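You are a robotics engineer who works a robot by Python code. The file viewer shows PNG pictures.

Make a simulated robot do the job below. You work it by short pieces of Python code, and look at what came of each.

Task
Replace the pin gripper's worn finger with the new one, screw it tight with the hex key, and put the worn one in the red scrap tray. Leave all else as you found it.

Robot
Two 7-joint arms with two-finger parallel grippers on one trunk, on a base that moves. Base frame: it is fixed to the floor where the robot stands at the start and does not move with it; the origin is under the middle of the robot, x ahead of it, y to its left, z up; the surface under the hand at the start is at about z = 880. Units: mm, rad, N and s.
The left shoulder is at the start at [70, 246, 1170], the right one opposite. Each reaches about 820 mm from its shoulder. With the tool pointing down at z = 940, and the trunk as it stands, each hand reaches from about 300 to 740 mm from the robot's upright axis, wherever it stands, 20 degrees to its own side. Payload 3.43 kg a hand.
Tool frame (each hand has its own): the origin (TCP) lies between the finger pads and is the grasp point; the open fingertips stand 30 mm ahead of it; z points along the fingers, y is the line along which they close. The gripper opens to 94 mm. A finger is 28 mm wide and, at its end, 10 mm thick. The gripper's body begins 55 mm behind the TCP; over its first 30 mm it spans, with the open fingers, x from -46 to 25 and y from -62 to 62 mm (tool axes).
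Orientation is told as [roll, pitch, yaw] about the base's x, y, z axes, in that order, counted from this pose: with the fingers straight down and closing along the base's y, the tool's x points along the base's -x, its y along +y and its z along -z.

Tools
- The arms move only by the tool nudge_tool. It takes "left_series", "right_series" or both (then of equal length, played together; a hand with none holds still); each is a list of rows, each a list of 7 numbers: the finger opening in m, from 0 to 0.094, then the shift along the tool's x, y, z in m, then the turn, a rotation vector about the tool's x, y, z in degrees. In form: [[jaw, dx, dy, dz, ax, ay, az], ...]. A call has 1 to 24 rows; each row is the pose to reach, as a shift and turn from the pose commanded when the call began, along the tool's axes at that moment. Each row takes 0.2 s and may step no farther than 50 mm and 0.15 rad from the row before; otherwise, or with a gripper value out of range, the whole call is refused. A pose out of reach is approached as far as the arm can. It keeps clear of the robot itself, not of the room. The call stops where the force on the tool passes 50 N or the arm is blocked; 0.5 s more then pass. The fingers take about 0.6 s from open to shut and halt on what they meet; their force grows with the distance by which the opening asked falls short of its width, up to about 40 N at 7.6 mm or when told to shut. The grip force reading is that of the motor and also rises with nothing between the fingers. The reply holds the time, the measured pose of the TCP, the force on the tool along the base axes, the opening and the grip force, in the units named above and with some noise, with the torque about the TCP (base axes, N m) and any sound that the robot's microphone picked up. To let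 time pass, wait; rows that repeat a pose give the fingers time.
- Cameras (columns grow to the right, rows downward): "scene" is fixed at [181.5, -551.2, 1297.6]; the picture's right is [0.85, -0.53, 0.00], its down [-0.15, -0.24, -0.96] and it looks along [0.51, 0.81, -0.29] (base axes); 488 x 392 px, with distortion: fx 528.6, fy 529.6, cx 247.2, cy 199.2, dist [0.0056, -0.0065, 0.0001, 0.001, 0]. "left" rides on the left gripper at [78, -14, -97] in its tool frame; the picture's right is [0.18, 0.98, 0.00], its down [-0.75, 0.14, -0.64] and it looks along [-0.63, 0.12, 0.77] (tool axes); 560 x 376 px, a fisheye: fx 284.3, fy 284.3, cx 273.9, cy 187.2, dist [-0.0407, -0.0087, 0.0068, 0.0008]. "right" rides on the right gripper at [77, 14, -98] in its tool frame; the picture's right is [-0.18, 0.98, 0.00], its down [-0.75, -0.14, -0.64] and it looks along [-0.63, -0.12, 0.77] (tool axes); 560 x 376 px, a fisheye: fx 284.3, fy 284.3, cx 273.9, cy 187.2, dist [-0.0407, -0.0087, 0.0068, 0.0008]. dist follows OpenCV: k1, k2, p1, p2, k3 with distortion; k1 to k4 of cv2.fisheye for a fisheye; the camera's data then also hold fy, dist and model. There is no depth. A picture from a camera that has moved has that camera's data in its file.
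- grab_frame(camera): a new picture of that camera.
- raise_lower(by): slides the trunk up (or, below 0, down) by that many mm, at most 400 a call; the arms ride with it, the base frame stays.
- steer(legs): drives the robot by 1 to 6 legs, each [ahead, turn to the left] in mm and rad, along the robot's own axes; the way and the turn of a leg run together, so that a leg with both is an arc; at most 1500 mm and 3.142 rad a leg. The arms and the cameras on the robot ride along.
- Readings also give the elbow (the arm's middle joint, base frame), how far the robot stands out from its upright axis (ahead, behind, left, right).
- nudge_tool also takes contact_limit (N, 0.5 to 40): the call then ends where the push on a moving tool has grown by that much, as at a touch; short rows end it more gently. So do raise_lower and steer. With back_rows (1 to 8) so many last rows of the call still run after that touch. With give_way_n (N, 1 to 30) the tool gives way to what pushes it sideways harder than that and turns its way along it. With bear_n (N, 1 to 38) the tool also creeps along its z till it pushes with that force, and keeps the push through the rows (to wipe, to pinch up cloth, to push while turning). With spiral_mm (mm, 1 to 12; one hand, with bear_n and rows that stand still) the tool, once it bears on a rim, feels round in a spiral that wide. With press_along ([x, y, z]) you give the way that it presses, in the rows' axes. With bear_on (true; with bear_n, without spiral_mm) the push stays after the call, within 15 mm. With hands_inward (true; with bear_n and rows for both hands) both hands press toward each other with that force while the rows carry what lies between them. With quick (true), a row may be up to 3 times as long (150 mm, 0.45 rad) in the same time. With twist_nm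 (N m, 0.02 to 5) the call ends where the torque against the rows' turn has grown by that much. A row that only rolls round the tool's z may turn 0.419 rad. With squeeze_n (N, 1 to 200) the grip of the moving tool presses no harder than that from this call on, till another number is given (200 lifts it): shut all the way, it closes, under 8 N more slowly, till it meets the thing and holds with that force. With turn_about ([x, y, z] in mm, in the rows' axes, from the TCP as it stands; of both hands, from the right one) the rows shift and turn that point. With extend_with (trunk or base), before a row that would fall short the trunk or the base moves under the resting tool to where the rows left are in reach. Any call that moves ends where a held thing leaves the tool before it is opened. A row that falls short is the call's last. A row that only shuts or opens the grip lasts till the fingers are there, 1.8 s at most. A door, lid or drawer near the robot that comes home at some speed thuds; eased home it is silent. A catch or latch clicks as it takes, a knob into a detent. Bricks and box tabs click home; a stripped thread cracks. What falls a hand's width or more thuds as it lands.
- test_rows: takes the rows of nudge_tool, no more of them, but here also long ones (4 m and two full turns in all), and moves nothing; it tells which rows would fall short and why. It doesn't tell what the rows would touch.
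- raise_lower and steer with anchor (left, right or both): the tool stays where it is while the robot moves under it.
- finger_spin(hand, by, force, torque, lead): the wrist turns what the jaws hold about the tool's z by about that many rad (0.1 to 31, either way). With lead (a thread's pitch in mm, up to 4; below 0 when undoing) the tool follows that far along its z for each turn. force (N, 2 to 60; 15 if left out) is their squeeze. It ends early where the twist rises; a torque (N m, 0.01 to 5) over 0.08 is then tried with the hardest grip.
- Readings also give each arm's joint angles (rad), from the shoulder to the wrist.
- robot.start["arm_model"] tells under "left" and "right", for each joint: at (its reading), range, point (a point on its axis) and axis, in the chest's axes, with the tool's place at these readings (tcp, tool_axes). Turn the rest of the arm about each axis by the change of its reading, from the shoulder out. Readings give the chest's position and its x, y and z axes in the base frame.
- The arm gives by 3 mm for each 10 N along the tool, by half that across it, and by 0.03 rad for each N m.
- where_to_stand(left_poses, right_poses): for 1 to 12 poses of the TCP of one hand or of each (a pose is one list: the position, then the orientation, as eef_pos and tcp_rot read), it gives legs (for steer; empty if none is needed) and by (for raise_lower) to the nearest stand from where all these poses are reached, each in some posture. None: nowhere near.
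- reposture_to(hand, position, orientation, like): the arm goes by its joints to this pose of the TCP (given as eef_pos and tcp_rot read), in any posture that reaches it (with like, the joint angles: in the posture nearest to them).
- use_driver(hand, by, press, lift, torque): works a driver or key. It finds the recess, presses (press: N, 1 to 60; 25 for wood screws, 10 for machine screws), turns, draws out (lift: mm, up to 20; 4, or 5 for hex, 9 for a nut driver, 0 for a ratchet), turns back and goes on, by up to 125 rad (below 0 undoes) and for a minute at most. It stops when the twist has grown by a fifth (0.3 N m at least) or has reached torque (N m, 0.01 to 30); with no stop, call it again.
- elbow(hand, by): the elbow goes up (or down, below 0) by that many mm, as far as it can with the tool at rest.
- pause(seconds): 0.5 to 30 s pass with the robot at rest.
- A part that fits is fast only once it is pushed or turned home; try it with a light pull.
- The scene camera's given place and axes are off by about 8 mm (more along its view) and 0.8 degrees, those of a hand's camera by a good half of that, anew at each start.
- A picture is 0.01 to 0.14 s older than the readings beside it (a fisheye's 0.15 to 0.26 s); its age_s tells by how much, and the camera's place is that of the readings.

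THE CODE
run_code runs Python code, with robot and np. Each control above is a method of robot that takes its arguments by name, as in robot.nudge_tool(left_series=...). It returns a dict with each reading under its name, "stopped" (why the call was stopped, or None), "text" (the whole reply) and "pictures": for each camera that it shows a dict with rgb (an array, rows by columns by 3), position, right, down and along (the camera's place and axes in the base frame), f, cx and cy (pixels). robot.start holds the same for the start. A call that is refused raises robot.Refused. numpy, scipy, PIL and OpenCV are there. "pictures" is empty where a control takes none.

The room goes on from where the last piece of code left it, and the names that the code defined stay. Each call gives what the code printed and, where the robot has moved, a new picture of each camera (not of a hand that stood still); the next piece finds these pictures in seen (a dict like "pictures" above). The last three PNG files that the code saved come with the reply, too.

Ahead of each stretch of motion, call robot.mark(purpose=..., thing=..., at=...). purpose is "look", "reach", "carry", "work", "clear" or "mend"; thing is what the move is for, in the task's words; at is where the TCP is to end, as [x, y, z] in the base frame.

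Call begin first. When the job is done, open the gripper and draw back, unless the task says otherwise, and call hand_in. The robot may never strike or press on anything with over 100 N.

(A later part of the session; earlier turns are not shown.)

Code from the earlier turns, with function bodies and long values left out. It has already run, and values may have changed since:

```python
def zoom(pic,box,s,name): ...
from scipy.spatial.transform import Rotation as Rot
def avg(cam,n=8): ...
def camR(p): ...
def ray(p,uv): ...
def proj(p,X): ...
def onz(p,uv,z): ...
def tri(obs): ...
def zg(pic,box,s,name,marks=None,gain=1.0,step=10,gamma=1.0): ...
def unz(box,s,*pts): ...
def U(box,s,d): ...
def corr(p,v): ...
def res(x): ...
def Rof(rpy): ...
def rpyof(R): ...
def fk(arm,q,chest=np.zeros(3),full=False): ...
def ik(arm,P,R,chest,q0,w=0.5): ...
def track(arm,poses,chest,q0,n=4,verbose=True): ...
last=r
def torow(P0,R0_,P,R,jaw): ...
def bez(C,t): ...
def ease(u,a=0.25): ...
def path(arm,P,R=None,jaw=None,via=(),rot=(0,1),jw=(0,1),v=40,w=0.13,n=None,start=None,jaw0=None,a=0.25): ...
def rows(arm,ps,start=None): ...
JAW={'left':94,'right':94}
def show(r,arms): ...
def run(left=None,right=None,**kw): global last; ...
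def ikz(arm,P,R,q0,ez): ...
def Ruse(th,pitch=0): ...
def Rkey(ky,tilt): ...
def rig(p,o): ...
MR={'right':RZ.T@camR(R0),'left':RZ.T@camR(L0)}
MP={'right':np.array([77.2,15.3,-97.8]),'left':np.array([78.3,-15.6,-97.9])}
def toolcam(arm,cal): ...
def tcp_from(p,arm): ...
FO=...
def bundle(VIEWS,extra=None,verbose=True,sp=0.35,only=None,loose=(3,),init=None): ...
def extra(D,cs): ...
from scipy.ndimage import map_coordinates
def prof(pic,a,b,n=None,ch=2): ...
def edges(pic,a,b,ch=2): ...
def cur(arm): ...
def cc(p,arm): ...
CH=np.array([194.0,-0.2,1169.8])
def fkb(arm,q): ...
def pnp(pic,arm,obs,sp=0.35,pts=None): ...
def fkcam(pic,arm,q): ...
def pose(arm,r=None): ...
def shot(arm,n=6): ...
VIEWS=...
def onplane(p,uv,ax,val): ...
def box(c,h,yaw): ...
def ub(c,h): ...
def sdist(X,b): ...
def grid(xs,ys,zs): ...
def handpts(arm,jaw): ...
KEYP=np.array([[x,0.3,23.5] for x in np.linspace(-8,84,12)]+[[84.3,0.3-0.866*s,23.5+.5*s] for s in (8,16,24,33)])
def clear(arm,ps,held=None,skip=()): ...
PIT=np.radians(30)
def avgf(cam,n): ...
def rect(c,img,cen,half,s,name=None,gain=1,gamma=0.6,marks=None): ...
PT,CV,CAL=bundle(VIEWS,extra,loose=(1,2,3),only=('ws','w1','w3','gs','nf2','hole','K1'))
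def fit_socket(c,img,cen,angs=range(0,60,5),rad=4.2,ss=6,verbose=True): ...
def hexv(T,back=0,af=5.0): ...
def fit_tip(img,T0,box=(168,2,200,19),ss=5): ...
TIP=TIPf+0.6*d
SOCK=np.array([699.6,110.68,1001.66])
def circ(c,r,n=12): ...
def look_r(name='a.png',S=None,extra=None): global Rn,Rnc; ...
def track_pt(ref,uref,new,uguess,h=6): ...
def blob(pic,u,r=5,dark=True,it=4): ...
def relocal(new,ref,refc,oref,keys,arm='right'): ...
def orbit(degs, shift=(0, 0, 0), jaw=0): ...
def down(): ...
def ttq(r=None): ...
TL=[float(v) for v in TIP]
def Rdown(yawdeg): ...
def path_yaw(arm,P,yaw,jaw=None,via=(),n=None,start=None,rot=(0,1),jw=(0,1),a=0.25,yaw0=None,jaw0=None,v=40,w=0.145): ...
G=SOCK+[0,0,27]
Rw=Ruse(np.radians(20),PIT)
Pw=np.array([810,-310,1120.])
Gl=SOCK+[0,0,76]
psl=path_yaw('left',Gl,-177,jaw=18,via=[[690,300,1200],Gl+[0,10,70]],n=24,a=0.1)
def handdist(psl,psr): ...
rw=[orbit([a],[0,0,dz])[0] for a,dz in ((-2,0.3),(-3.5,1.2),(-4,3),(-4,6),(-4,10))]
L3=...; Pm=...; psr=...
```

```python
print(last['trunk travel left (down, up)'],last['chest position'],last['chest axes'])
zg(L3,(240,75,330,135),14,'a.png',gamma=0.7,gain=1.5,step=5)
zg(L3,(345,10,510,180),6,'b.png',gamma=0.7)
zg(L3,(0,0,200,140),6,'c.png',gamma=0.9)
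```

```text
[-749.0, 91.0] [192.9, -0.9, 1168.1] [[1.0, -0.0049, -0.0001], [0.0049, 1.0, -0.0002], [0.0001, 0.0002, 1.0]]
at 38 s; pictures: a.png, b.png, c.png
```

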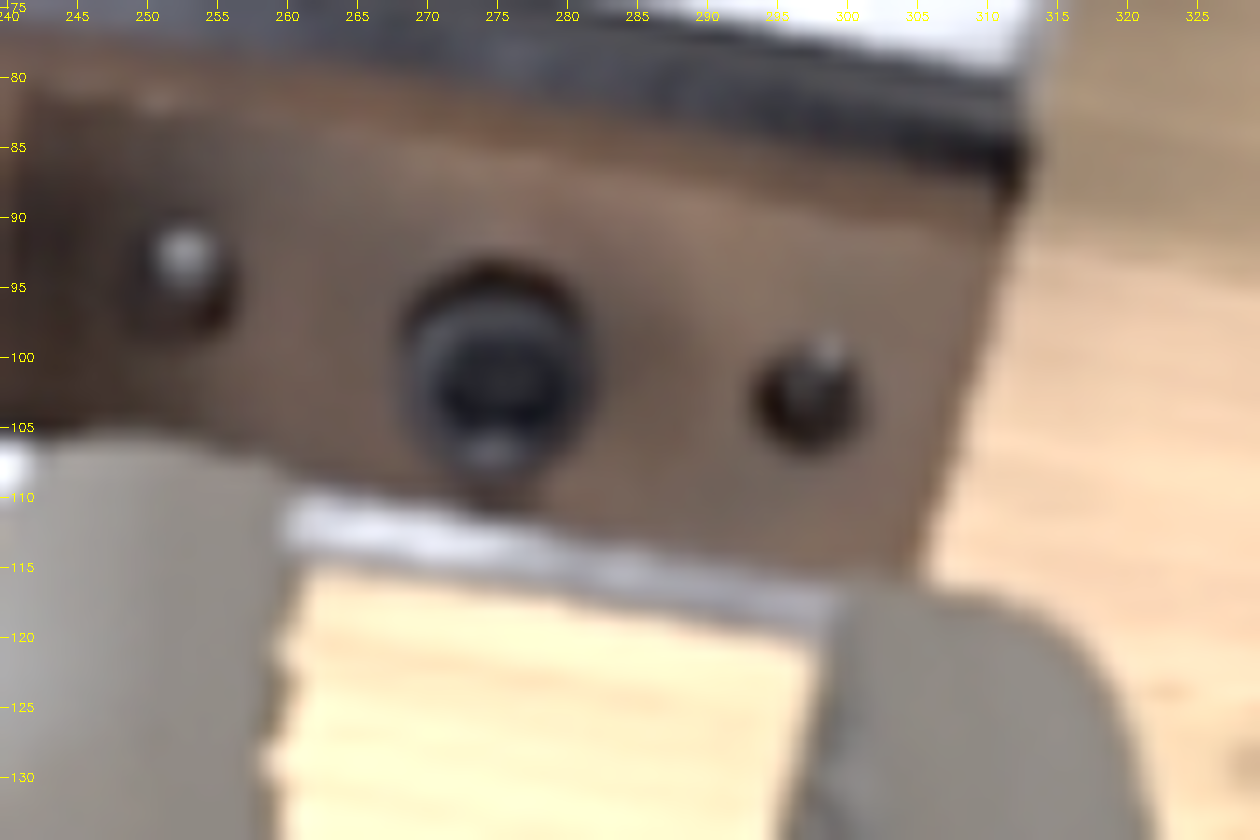

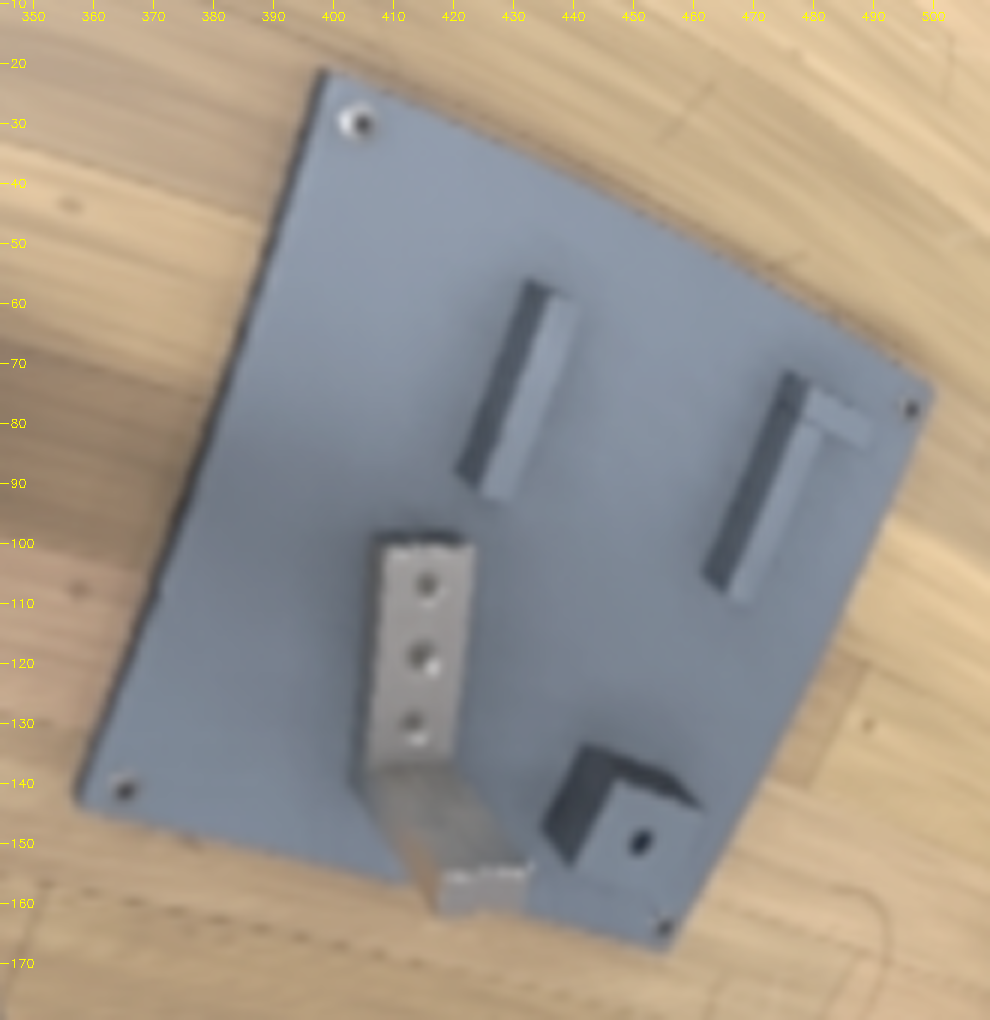

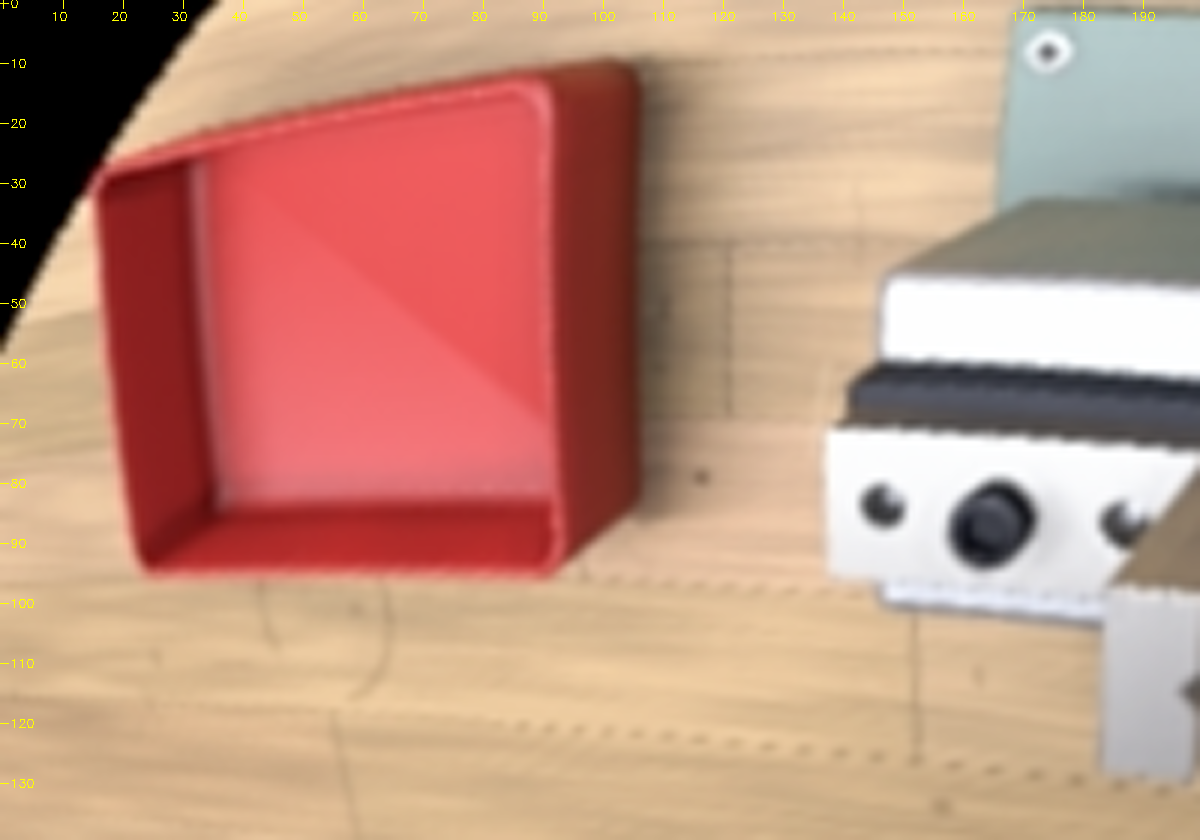

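```python
def pose(arm,r=None):
    r=r or last;p,R=fk(arm,r[arm+'_joint angles']);A=np.array(r['chest axes']).T;u,s_,vt=np.linalg.svd(A);A=Rot.from_rotvec([0,0,-0.0006]).as_matrix()@u@vt
    return np.array(r['chest position'])+[0.4,-0.1,0.15]+A@p,A@R
def recam(pic,arm,r=None):
    P,R=pose(arm,r);p=dict(pic);p['position']=P+R@MP[arm];p['right'],p['down'],p['along']=(R@MR[arm]).T;return p
def shot(arm,n=8): return recam(avg(arm,n),arm)
L3=recam(L3,'left')
oL3={**U((240,75),14,dict(ws=(490,385),w1=(178,283),w3=(808,398))),
     **U((345,10),6,dict(K2=(359,123),K3=(910,408),K1=(124,790),K4=(664,927),hole=(641,842),nf3=(427,586),nf2=(423,659),nf1=(414,726))),
     **U((0,0),6,dict(G2=(1047,51),gs=(987,530))),**U((150,0),5,dict(G3=(842,133)))}
VIEWS.append(('left',L3,oL3))
FO+=[('left',18.3,1,(299.5,115.7)),('left',18.3,-1,(259.5,107.5))]
PT,CV,CAL=bundle(VIEWS,extra,loose=(1,2,3),only=('ws','w1','w3','gs','nf1','nf2','nf3','hole','K1'))
Sc=CV[0];L3b=CV[-1];R6b=CV[8]
def toolpose(c,arm):
    t=toolcam(arm,CAL[arm]);R=camR(c)@camR(t).T;return c['position']-R@t['position'],R
Pv,Rv=toolpose(L3b,'left');print(Pv,rpyof(Rv),pose('left')[0],rpyof(pose('left')[1]))
print([onz(L3b,u,1036.7) for u in unz((150,0),5,(334,507),(417,514),(345,662),(400,662),(172,491),(254,496),(166,650),(245,652))])
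print([onz(L3b,u,915) for u in unz((0,0),6,(97,182),(552,75),(558,578),(140,577))])
```

```text
52.24674268379145 
 [[  2.17  -0.74 -16.98   0.23   0.53  -0.28]
 [  1.04  -1.84  -0.7    0.28  -0.05  -0.13]
 [ -0.16   7.66   2.13   0.11   0.11  -0.25]] [ 1.35  0.47 -0.07] [ 0.1   0.49 -0.12]
0 scene rms 0.19 [ 0. -0. -0.  0.  0. -0.] []
1 right rms 0.17 [ 0.42  0.26  0.41  0.1  -0.06  0.06] []
2 left rms 0.22 [ 1.47  0.07 -0.05  0.09 -0.17 -0.04] []
3 right rms 0.20 [-1.14 -2.05 -2.63 -0.07 -0.03  0.17] []
4 left rms 0.19 [ 0.01  0.05  0.2  -0.01  0.01  0.05] []
5 right rms 0.22 [-0.46  0.01  0.59 -0.02 -0.04  0.03] []
6 right rms 0.19 [ 0.55 -0.04 -0.47  0.01  0.02  0.  ] []
7 right rms 0.22 [-0.05  0.03  0.11  0.01 -0.01  0.03] []
8 right rms 0.14 [-0.49  0.21 -0.15  0.01 -0.01 -0.14] []
9 left rms 0.15 [ 0.03  0.08 -0.26  0.02  0.02 -0.06] []
  finger right 94 1 [ 0.18 -0.35]
  finger right 94 -1 [ 0.17 -1.29]
  finger right 14.3 -1 [-0.08  0.18]
  finger right 14.3 1 [0.12 1.11]
  finger left 94.1 -1 [-0.27 -0.03]
  finger left 94.1 1 [-0.52 -0.15]
  finger left 18.3 1 [ 0.46 -0.41]
  finger left 18.3 -1 [0.19 0.68]
K1 [633.95 -17.97 889.5 ] +- [0.49 0.42 0.68]
gs [ 694.05  186.64 1000.76] +- [0.47 0.46 0.71]
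hole [ 667.9  -132.86  906.46] +- [0.68 0.6  0.77]
nf1 [670.93 -67.64 898.21] +- [0.56 0.48 0.67]
nf2 [685.39 -61.6  898.26] +- [0.49 0.39 0.67]
nf3 [699.97 -55.6  898.27] +- [0.49 0.38 0.67]
w1 [698.23 125.91 996.26] +- [0.47 0.42 0.62]
w3 [699.62  94.96 996.26] +- [0.42 0.36 0.61]
ws [ 698.82  110.48 1001.74] +- [0.44 0.38 0.64]
[ 698.42  110.   1074.63] [-0.01  0.   -3.09] [ 698.26  110.03 1074.42] [-0.   -0.   -3.09]
[array([ 706.69,  144.28, 1036.7 ]), array([ 707.67,  135.36, 1036.7 ]), array([ 688.03,  140.31, 1036.7 ]), array([ 689.37,  134.15, 1036.7 ]), array([ 705.36,  162.36, 1036.7 ]), array([ 706.35,  153.13, 1036.7 ]), array([ 685.36,  161.34, 1036.7 ]), array([ 686.94,  151.94, 1036.7 ])]
[array([725.1 , 444.54, 915.  ]), array([736.7 , 310.44, 915.  ]), array([638.36, 306.85, 915.  ]), array([630.99, 439.84, 915.  ])]
at 38 s; pictures: none, as the robot has not moved
```

```python
SOCK=np.array([698.85,110.5,1001.7]);SCR=SOCK.copy()
G=np.array([698.85,110.45,1027.8])
st=(Pv,Rv)
ps=path_yaw('left',G,-177,jaw=14,start=st,jw=(0,0.3),v=9,via=[G+[0,0,20]]);print(len(ps))
run(left=rows('left',ps,st),contact_limit=4)
def look_l(name='a.png',box=(235,85,335,165),s=10,marks=None,n=12,gain=1.5):
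    global Ln,Lnc
    Ln=shot('left',n);Lnc=cc(Ln,'left');P,R=pose('left');print('fk',P,np.degrees(rpyof(R)))
    zg(Ln,box,s,name,gamma=0.7,gain=gain,step=5 if s>8 else 10,marks=None if marks is None else proj(Lnc,marks))
look_l(marks=circ(SOCK,5))
```

```text
8
t 40.8 stopped: None
left [699.6, 111.2, 1029.0] [0.001, -0.007, -3.091] F [0.4, -0.7, 0.4] T [-0.04, 0.0, 0.01] w 14.1 gf 0.0 q [2.449, 0.239, 0.586, 1.695, -0.295, -1.206, -2.037]
  > left joints allow a turn about the tool's z of: [2.094, -2.443]
fk [ 699.66  111.46 1028.26] [   0.07   -0.35 -177.06]
at 41 s; pictures: scene, left, a.png
```

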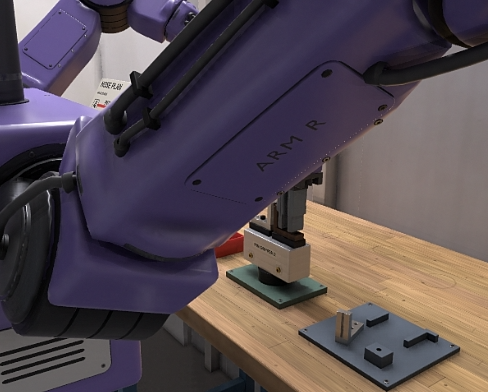

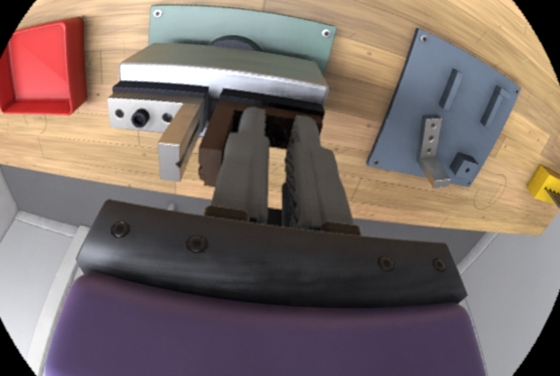

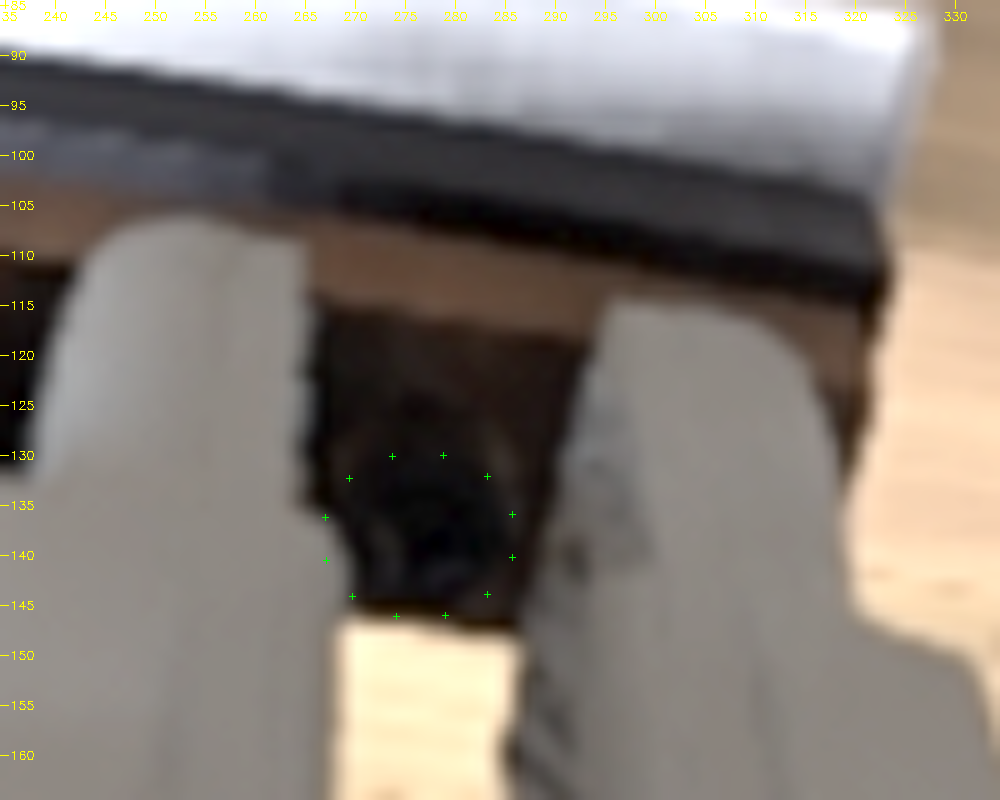

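```python
def reloc(pic,arm,keys,ref=None,oref=None,h=5):
    nc=cc(pic,arm);o={}
    for k in keys:
        u=proj(nc,PT[k])
        if not(8<u[0]<552 and 5<u[1]<370): continue
        if ref is not None:
            # warp the reference on the point's level plane
            g=np.mgrid[-h:h+1,-h:h+1].reshape(2,-1).T[:,::-1].astype(float)
            X=onz(nc,u+g,PT[k][2]);ur=proj(ref,X)+(oref[k]-proj(ref,PT[k]) if oref and k in oref else 0)
            a=map_coordinates(ref['rgb'].mean(2),[ur[:,1],ur[:,0]],order=1,mode='nearest');B=pic['rgb'].mean(2)
            def f(d):
                b=map_coordinates(B,[g[:,1]+u[1]+d[1],g[:,0]+u[0]+d[0]],order=1,mode='nearest');return np.corrcoef(a,b)[0,1]
            best=max(((f((dx,dy)),dx,dy) for dx in np.arange(-4,4.1,1) for dy in np.arange(-4,4.1,1)))
            best=max(((f((best[1]+dx,best[2]+dy)),best[1]+dx,best[2]+dy) for dx in np.arange(-.8,.81,.1) for dy in np.arange(-.8,.81,.1)))
            if best[0]>0.7: o[k]=u+best[1:]
        else: o[k]=blob(pic,u,3)
    c,P,R=pnp(pic,arm,o);print({k:np.round(proj(c,PT[k])-o[k],1).tolist() for k in o});return c,P,R,o
c,Pv,Rv,o=reloc(Ln,'left',['G2','G3','K1','K2','K3','hole','nf2','nf3','gs'],L3b,oL3)
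print(Pv,np.degrees(rpyof(Rv)),'screw in tool',Rv.T@(SOCK-Pv))
```

```text
pnp [ 0.17  1.2  -1.    0.02 -0.04  0.09] rms 0.19
{'G2': [0.0, -0.1], 'G3': [-0.2, -0.2], 'K1': [0.2, 0.3], 'K2': [0.2, 0.3], 'K3': [-0.1, 0.2], 'hole': [0.0, -0.0], 'nf2': [-0.3, -0.5], 'nf3': [0.1, 0.0], 'gs': [-0.0, 0.1]}
[ 699.44  111.3  1029.78] [   0.1    -0.33 -177.15] screw in tool [-0.47  0.72 28.09]
at 41 s; pictures: none, as the robot has not moved
```

```python
robot.mark(purpose='work',thing="worn finger's screw",at=[float(v) for v in G])
sh=[-0.0005,0.0007,0.0014]
run(left=[[0.014]+sh+[0,0,0],[0.0]+sh+[0,0,0],[0.0]+sh+[0,0,0],[0.0]+sh+[0,0,0]],squeeze_n=30)
def roll_rows(deg,jaw=0,lead=1.0,step=23.5,sh=(0,0,0)):
    # deg>0: anticlockwise seen from above; the tool rises by lead per turn
    n=int(np.ceil(abs(deg)/step))+1;t=np.r_[0.5,np.ones(n-2),0.5].cumsum();t/=t[-1]
    return [[jaw/1000,sh[0]/1000,sh[1]/1000,float(sh[2]-lead*deg*s/360)/1000,0,0,float(-deg*s)] for s in t]
print(robot.test_rows(left_series=roll_rows(290))['text'])
look_l(marks=circ(SOCK,5),gain=3)
```

```text
t 41.9 stopped: None
left [698.7, 110.8, 1028.0] [0.003, -0.007, -3.084] F [0.4, -0.3, 3.7] T [0.06, 0.02, 0.02] w 7.7 gf 31.0 q [2.449, 0.234, 0.586, 1.696, -0.295, -1.201, -2.032]
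  > left_mean force: [-0.19, 0.12, 2.74]
  > right_mean force: [0.12, -0.26, -0.24]
  > left joints allow a turn about the tool's z of: [2.094, -2.443]
every row is in reach
fk [ 698.99  109.83 1027.61] [   0.05   -0.26 -176.83]
at 42 s; pictures: scene, left, a.png
```

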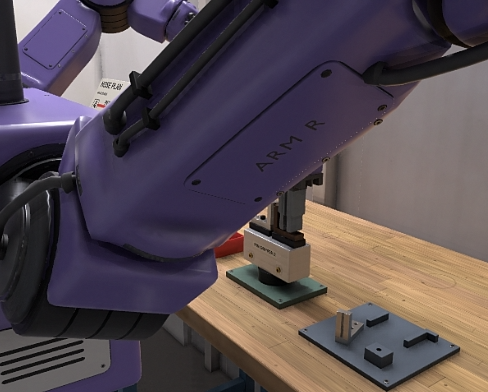

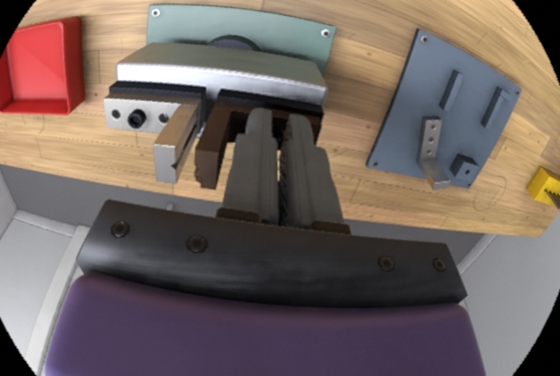

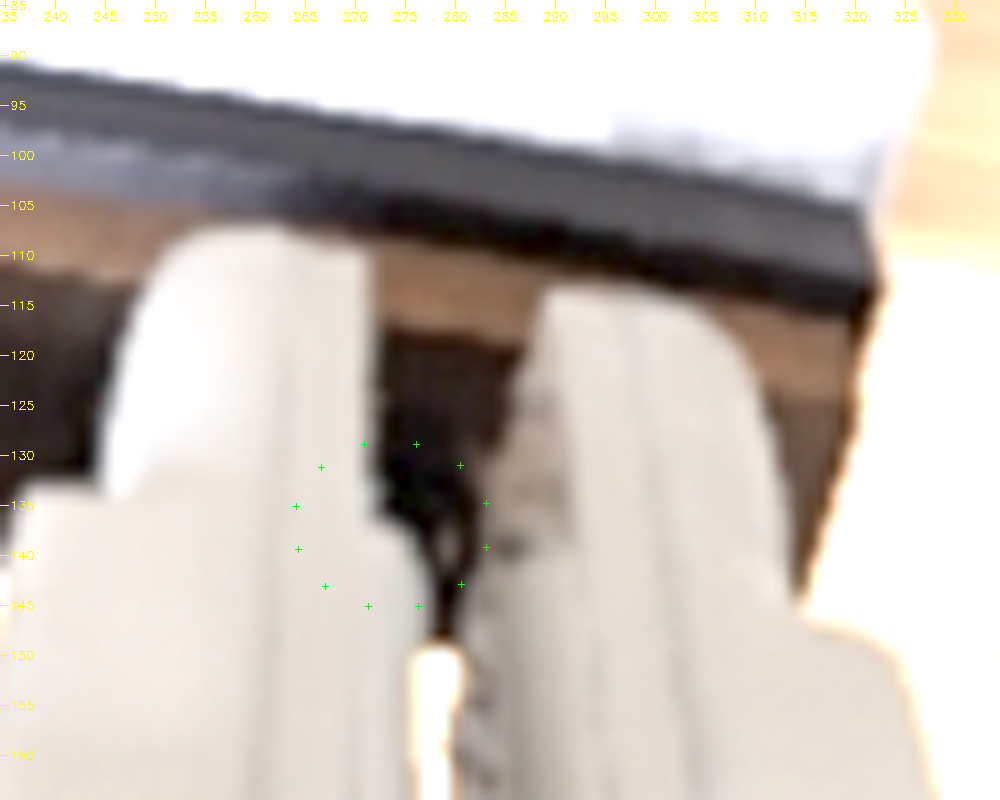

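```python
run(left=roll_rows(290,sh=(0,0,-0.7)),twist_nm=0.2)
look_l(box=(200,60,360,190),s=6,gain=1.5)
```

```text
t 45.4 stopped: None
left [698.7, 110.8, 1028.2] [0.006, 0.005, 1.978] F [0.3, -3.9, -0.3] T [-0.11, -0.01, -0.01] w 7.7 gf 30.8 q [2.641, -0.215, 0.202, 1.702, 0.408, -1.063, 2.475]
  > left joints allow a turn about the tool's z of: [6.283, -0.349]
fk [ 699.9   111.67 1030.04] [  0.34   0.34 113.31]
at 45 s; pictures: scene, left, a.png
```

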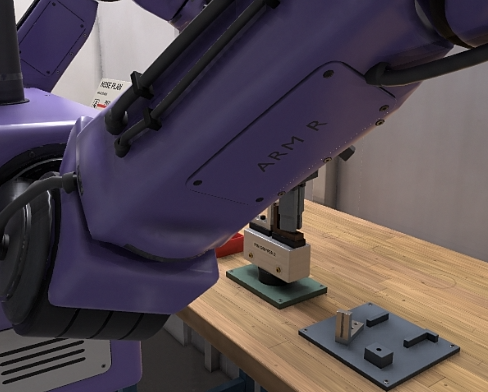

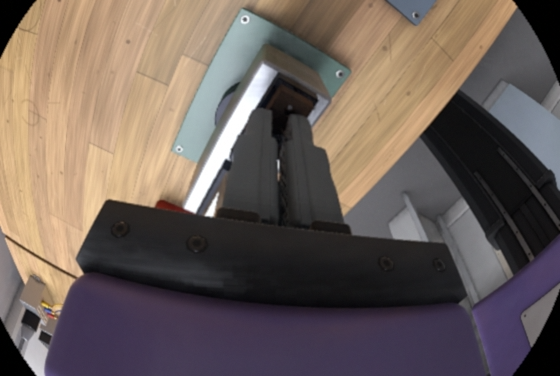

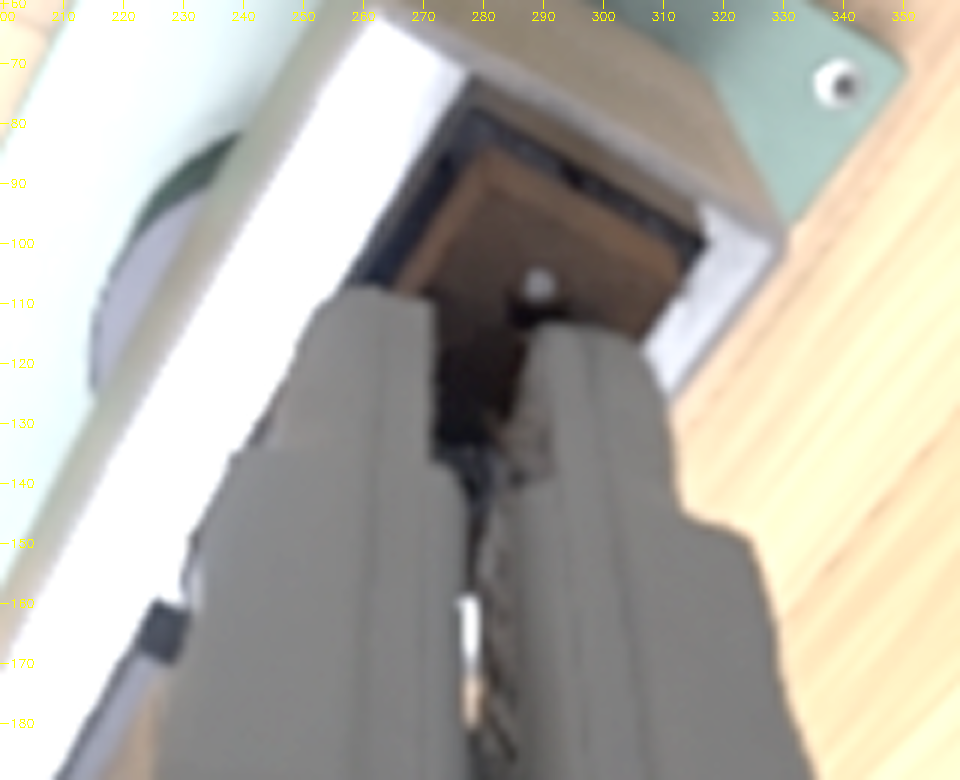

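```python
def back_rows(deg,lift=12,jaw=13.5,shb=(0,0,0),dz=0):
    sh=pose('left')[1].T@np.array(shb,float)
    rr=roll_rows(deg,jaw,lead=0);out=[[jaw/1000,0,0,0,0,0,0]]
    for i,r in enumerate(rr):
        f=min(1,(i+1)/2);out.append([jaw/1000,float(sh[0]*f)/1000,float(sh[1]*f)/1000,-lift*f/1000,0,0,r[6]])
    for f in (0.45,0.1,0): out.append([jaw/1000,float(sh[0])/1000,float(sh[1])/1000,float(-dz-(lift-dz)*f)/1000,0,0,rr[-1][6]])
    return out
def stroke_rows(deg,lead=1.0,pull=0):
    rr=roll_rows(deg,0,lead);out=[[0,0,0,0,0,0,0]]+rr
    if pull:
        e=list(rr[-1]);e[3]-=pull/1000;out+=[e,e,e]
    return out
run(left=back_rows(-290,shb=(0,-0.5,0),dz=-0.3))
look_l('a.png',marks=circ(SOCK,5),gain=3)
run(left=stroke_rows(290,pull=1.2),twist_nm=0.25)
S8=avg('scene',12);zg(S8,(255,190,325,260),12,'b.png',gamma=0.6)
```

```text
Traceback (most recent call last):
  File "code47", line 14, in <module>
    run(left=back_rows(-290,shb=(0,-0.5,0),dz=-0.3))
    ~~~^^^^^^^^^^^^^^^^^^^^^^^^^^^^^^^^^^^^^^^^^^^^^
  File "code10", line 42, in run
    last=robot.nudge_tool(**a,**kw)
Refused: row 2 steps farther than a row can; nothing moved
at 45 s; pictures: scene
```

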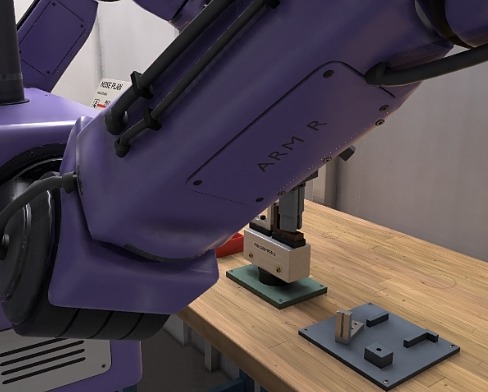

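```python
def back_rows(deg,lift=12,jaw=13.5,shb=(0,0,0),dz=0):
    sh=pose('left')[1].T@np.array(shb,float)/1000;sg=np.sign(deg);j=jaw/1000
    x,y=float(sh[0]),float(sh[1])
    out=[[j,0,0,0,0,0,0],[j,x/2,y/2,-lift/2000,0,0,float(-sg*3)],[j,x,y,-lift/1000,0,0,float(-sg*11)]]
    rest=abs(deg)-11-3;n=int(np.ceil(rest/23.5))
    for i in range(1,n+1): out.append([j,x,y,-lift/1000,0,0,float(-sg*(11+rest*i/n))])
    for f in (0.6,0.2,0): out.append([j,x,y,float(-dz-(lift-dz)*f)/1000,0,0,float(-deg)])
    return out
run(left=back_rows(-290,shb=(0,-0.5,0),dz=-0.3))
look_l('a.png',marks=circ(SOCK,5),gain=3)
run(left=stroke_rows(290,pull=1.2),twist_nm=0.25)
S8=avg('scene',12);zg(S8,(255,190,325,260),12,'b.png',gamma=0.6)
```

```text
t 49.7 stopped: None
left [699.8, 110.3, 1028.8] [0.001, 0.001, -3.088] F [0.3, -0.2, -0.4] T [-0.01, -0.01, 0.02] w 13.9 gf 0.0 q [2.007, 0.579, 1.182, 1.703, -0.719, -1.67, -1.559]
  > left joints allow a turn about the tool's z of: [2.094, -5.411]
fk [ 698.45  110.57 1028.7 ] [   0.08   -0.07 -177.09]
t 53.6 stopped: None
left [697.9, 110.0, 1030.1] [0.006, 0.005, 1.975] F [1.3, 2.1, -2.4] T [0.05, 0.01, 0.03] w 7.9 gf 30.5 q [2.641, -0.208, 0.211, 1.703, 0.391, -1.061, 2.487]
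  > left_mean force: [0.61, 1.65, -1.83]
  > right_mean force: [0.3, 0.06, -0.14]
  > left joints allow a turn about the tool's z of: [6.283, -0.349]
at 54 s; pictures: scene, a.png, b.png
```

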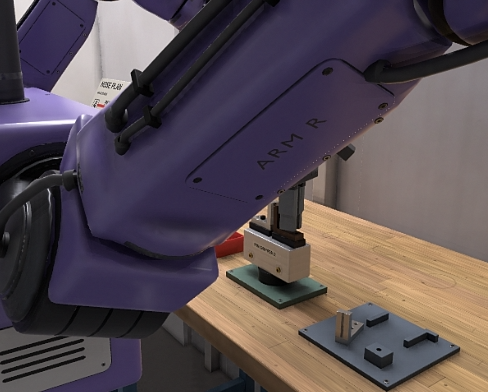

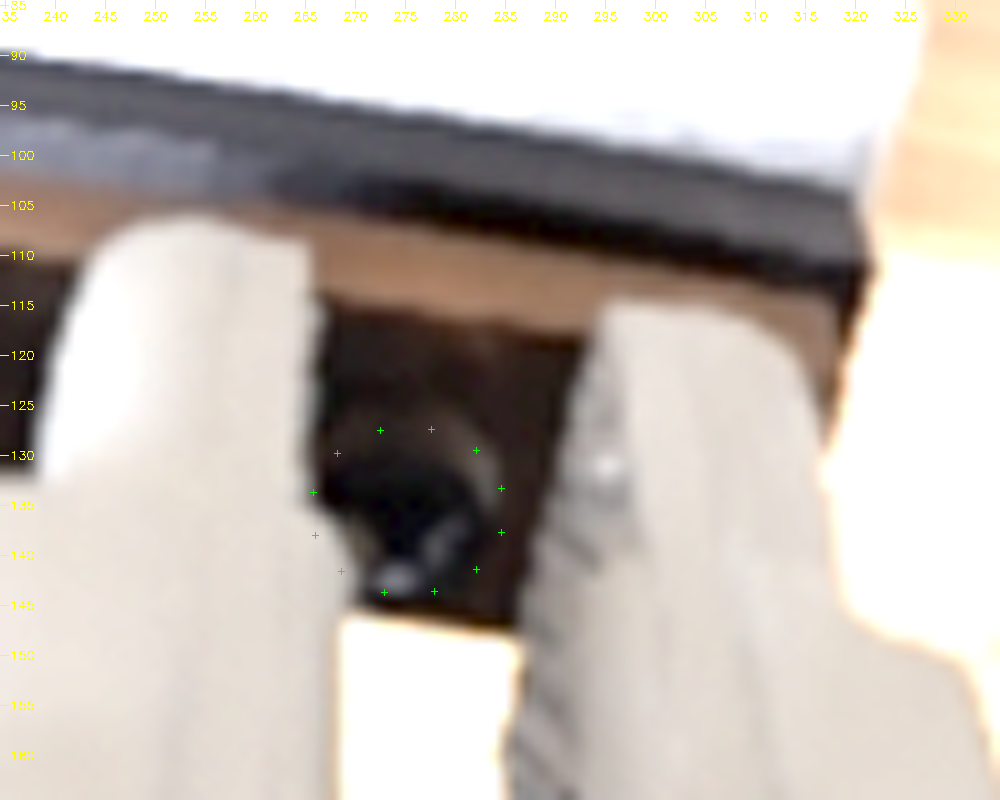

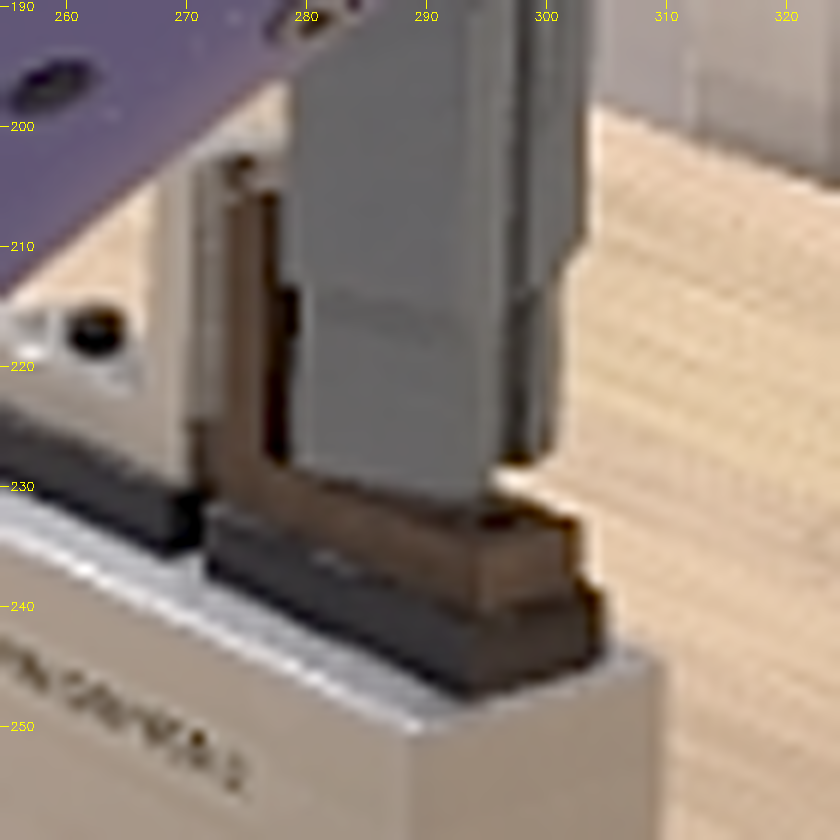

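```python
TURNS=2*290/360;pull=1.2
for k in range(4):
    F=np.array(last['left_mean force'])
    run(left=back_rows(-290,lift=max(7,12-TURNS-pull),shb=(0.12*F[0],0.12*F[1],0),dz=-pull))
    pull=1.6
    run(left=stroke_rows(290,pull=pull),twist_nm=0.25);TURNS+=290/360
    print('== turns %.1f'%TURNS,last['left_mean force'],pose('left')[0])
    if last['stopped'] or last['left_mean force'][2]>-1.0: break
S8=avg('scene',12);zg(S8,(255,190,325,260),12,'b.png',gamma=0.6)
look_l('a.png',box=(200,60,360,190),s=6)
```

```text
t 57.9 stopped: None
left [697.7, 110.0, 1029.8] [0.003, -0.001, -3.087] F [0.1, 0.2, 0.3] T [-0.05, 0.01, 0.01] w 13.6 gf 0.1 q [1.986, 0.588, 1.215, 1.703, -0.724, -1.698, -1.541]
  > left joints allow a turn about the tool's z of: [2.094, -5.585]
t 61.9 stopped: None
left [698.3, 111.6, 1032.1] [0.004, 0.005, 1.977] F [-1.8, 1.0, -1.8] T [0.02, 0.05, -0.04] w 7.7 gf 30.3 q [2.639, -0.19, 0.223, 1.705, 0.361, -1.059, 2.508]
  > left_mean force: [-0.7, 1.37, -1.99]
  > right_mean force: [-0.23, 0.13, -0.15]
  > left joints allow a turn about the tool's z of: [6.283, -0.524]
== turns 2.4 [-0.7, 1.37, -1.99] [ 698.    112.48 1029.95]
t 66.4 stopped: None
left [698.6, 111.1, 1031.8] [0.0, -0.002, -3.088] F [-0.5, -0.3, -0.1] T [-0.02, 0.04, 0.0] w 13.7 gf 0.1 q [1.962, 0.592, 1.237, 1.7, -0.733, -1.719, -1.525]
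  > left joints allow a turn about the tool's z of: [2.094, -5.585]
t 70.5 stopped: None
left [697.8, 110.4, 1032.2] [0.003, 0.005, 1.977] F [-0.1, 0.0, -2.0] T [0.0, 0.02, 0.0] w 7.8 gf 27.9 q [2.635, -0.161, 0.244, 1.703, 0.318, -1.063, 2.541]
  > left_mean force: [0.1, 0.37, -1.98]
  > right_mean force: [0.18, -0.02, -0.2]
  > left joints allow a turn about the tool's z of: [6.283, -0.524]
== turns 3.2 [0.1, 0.37, -1.98] [ 699.16  110.44 1032.24]
t 74.8 stopped: None
left [697.7, 110.2, 1032.0] [0.003, -0.005, -3.088] F [0.3, -0.6, -0.1] T [0.0, 0.0, 0.0] w 13.8 gf 0.0 q [1.955, 0.593, 1.25, 1.698, -0.731, -1.73, -1.522]
  > left joints allow a turn about the tool's z of: [2.094, -5.585]
t 78.7 stopped: None
left [697.9, 111.8, 1033.8] [0.007, 0.004, 1.976] F [0.7, 1.2, -2.9] T [-0.01, 0.0, 0.04] w 7.7 gf 31.3 q [2.63, -0.145, 0.257, 1.7, 0.295, -1.072, 2.559]
  > left_mean force: [-0.46, 0.81, -1.63]
  > right_mean force: [0.33, 0.12, -0.27]
  > left joints allow a turn about the tool's z of: [6.283, -0.524]
== turns 4.0 [-0.46, 0.81, -1.63] [ 697.54  109.92 1031.11]
t 83.1 stopped: None
left [698.5, 110.9, 1032.4] [0.004, -0.004, -3.087] F [-1.3, 1.3, -0.3] T [-0.01, 0.04, -0.05] w 13.4 gf 0.1 q [1.95, 0.597, 1.257, 1.7, -0.735, -1.731, -1.517]
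  > left joints allow a turn about the tool's z of: [2.094, -5.585]
t 87.3 stopped: None
left [697.9, 110.8, 1034.7] [0.002, 0.003, 1.978] F [-0.6, -0.1, 0.2] T [0.0, 0.01, -0.01] w 8.5 gf 28.3 q [2.63, -0.134, 0.265, 1.698, 0.274, -1.073, 2.58]
  > left_mean force: [-0.3, 0.05, -0.05]
  > right_mean force: [0.03, 0.02, -0.41]
  > left joints allow a turn about the tool's z of: [6.283, -0.524]
== turns 4.8 [-0.3, 0.05, -0.05] [ 699.81  110.44 1035.42]
fk [ 699.81  110.44 1035.42] [  0.17   0.14 113.47]
at 87 s; pictures: scene, left, b.png, a.png
```

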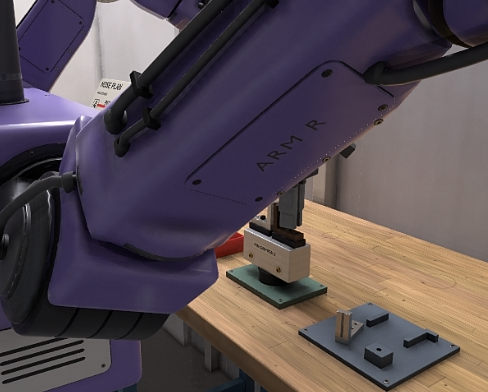

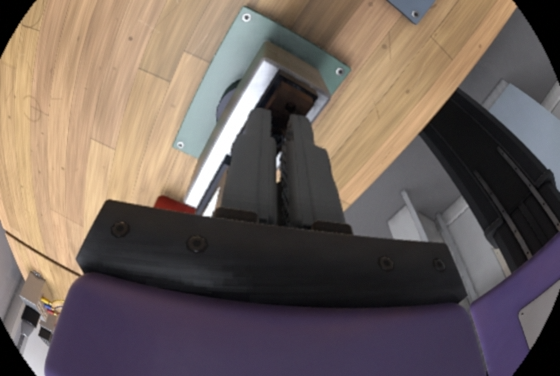

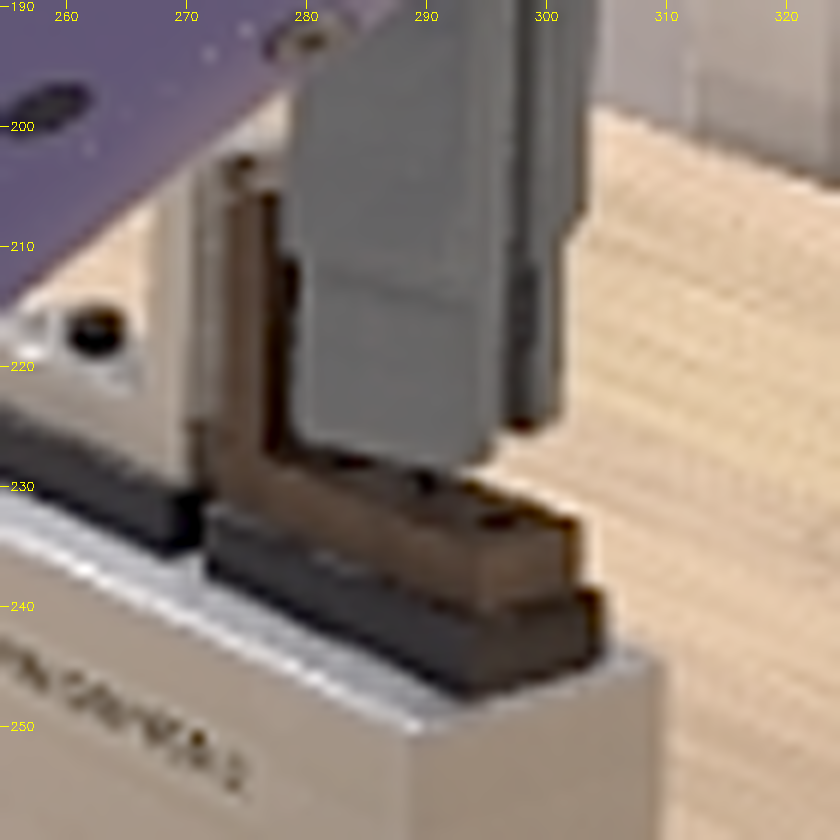

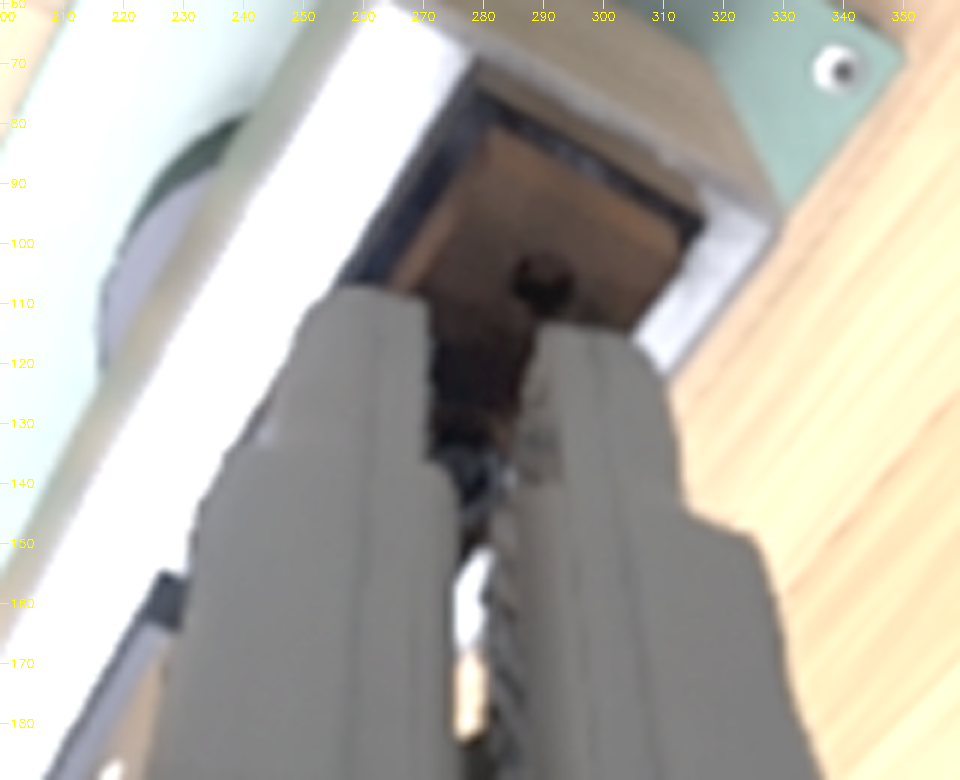

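```python
HOLE=PT['hole'].copy()
robot.mark(purpose='carry',thing="worn finger's screw",at=[float(HOLE[0]),float(HOLE[1]),938.5])
Pout,Rout=pose('left');Pout_r=np.array(last['left_eef_pos'])
run(left=[[0,0,0,-z/1000,0,0,0] for z in (1.5,4,8,13,18,22)],contact_limit=3)
S8=avg('scene',16);zg(S8,(255,190,325,260),12,'b.png',gamma=0.6)
look_l('a.png',box=(240,85,320,165),s=10,gain=2)
```

```text
t 89.0 stopped: None
left [698.3, 110.9, 1056.2] [0.003, 0.002, 1.977] F [0.5, 0.8, -0.3] T [0.01, 0.01, -0.01] w 8.5 gf 28.3 q [2.672, -0.124, 0.271, 1.689, 0.295, -1.136, 2.594]
  > left joints allow a turn about the tool's z of: [6.283, -0.524]
fk [ 698.39  110.67 1057.56] [  0.15   0.11 113.14]
at 89 s; pictures: scene, left, b.png, a.png
```

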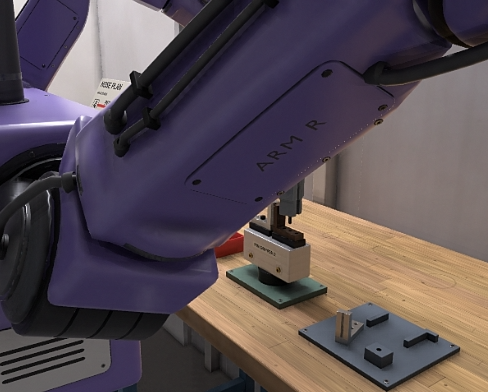

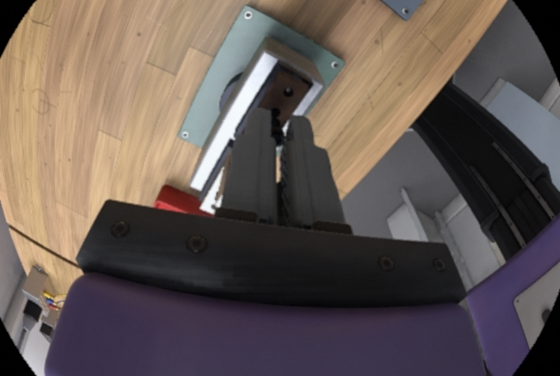

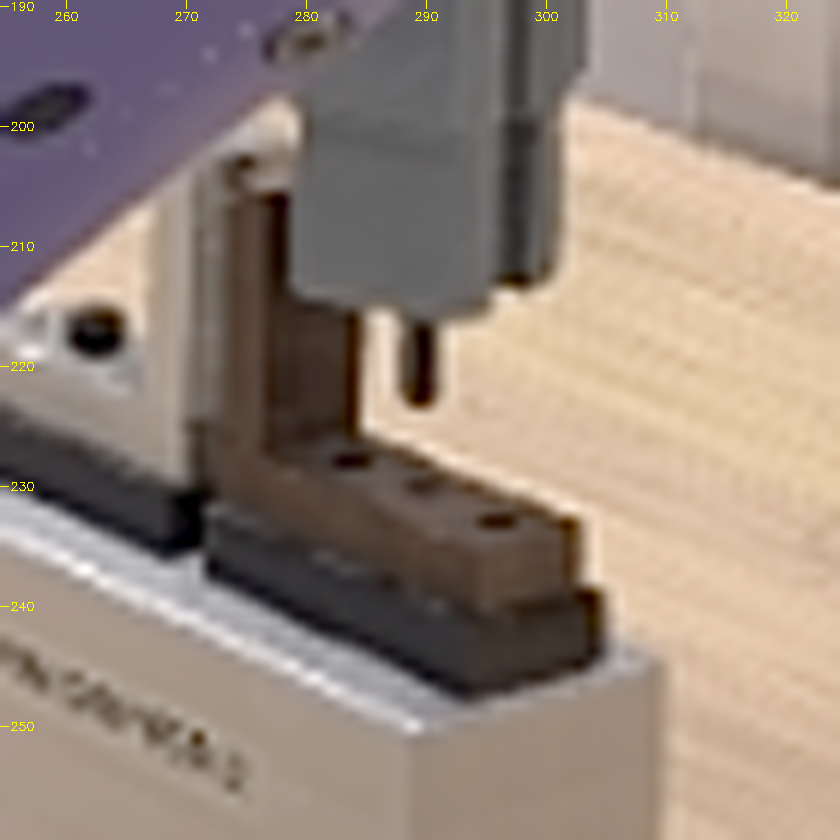

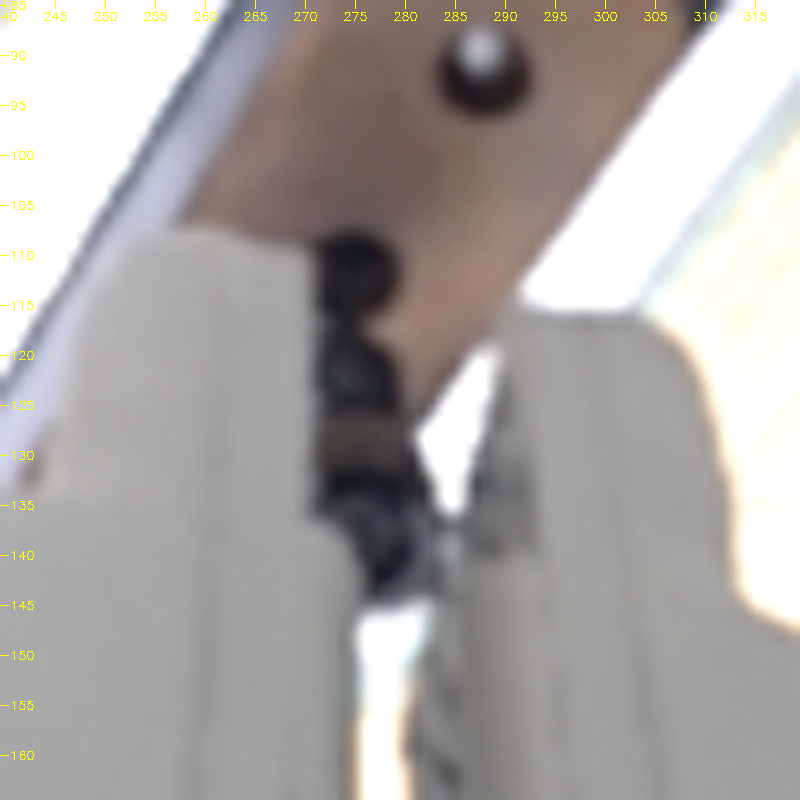

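```python
tl=toolcam('left',CAL['left'])
c,Pv,Rv,o=reloc(Ln,'left',['G2','G3','G4','w3'],L3b,oL3)
print(Pv,np.degrees(rpyof(Rv)))
us=unz((255,190),12,(419,400))[0];uh=unz((255,190),12,(422,484))[0]
print('hole px model',proj(Sc,[SOCK[0],SOCK[1],996.2]),uh)
for z in (47,48,49,50): print(z,proj(Sc,Pv+Rv@[0,0,z]),us)
cz=lambda x,y,z,r:np.array([[x+r*np.cos(a),y+r*np.sin(a),z] for a in np.arange(12)*np.pi/6])
zg(Ln,(255,100,300,150),18,'a.png',gamma=0.7,gain=2,step=5,marks=np.r_[proj(tl,cz(0,0,48.5,2.6)),proj(tl,cz(0,0,26.5,4.8))])
```

```text
pnp [-0.13 -1.7   2.15  0.1   0.06  0.03] rms 0.22
{'G2': [0.2, -0.3], 'G3': [-0.1, 0.2]}
[ 698.46  110.57 1054.69] [  0.2    0.22 113.15]
hole px model [289.92 230.23] [289.67 229.83]
47 [289.96 223.94] [289.42 222.83]
48 [289.94 224.49] [289.42 222.83]
49 [289.92 225.05] [289.42 222.83]
50 [289.91 225.61] [289.42 222.83]
at 89 s; pictures: a.png
```

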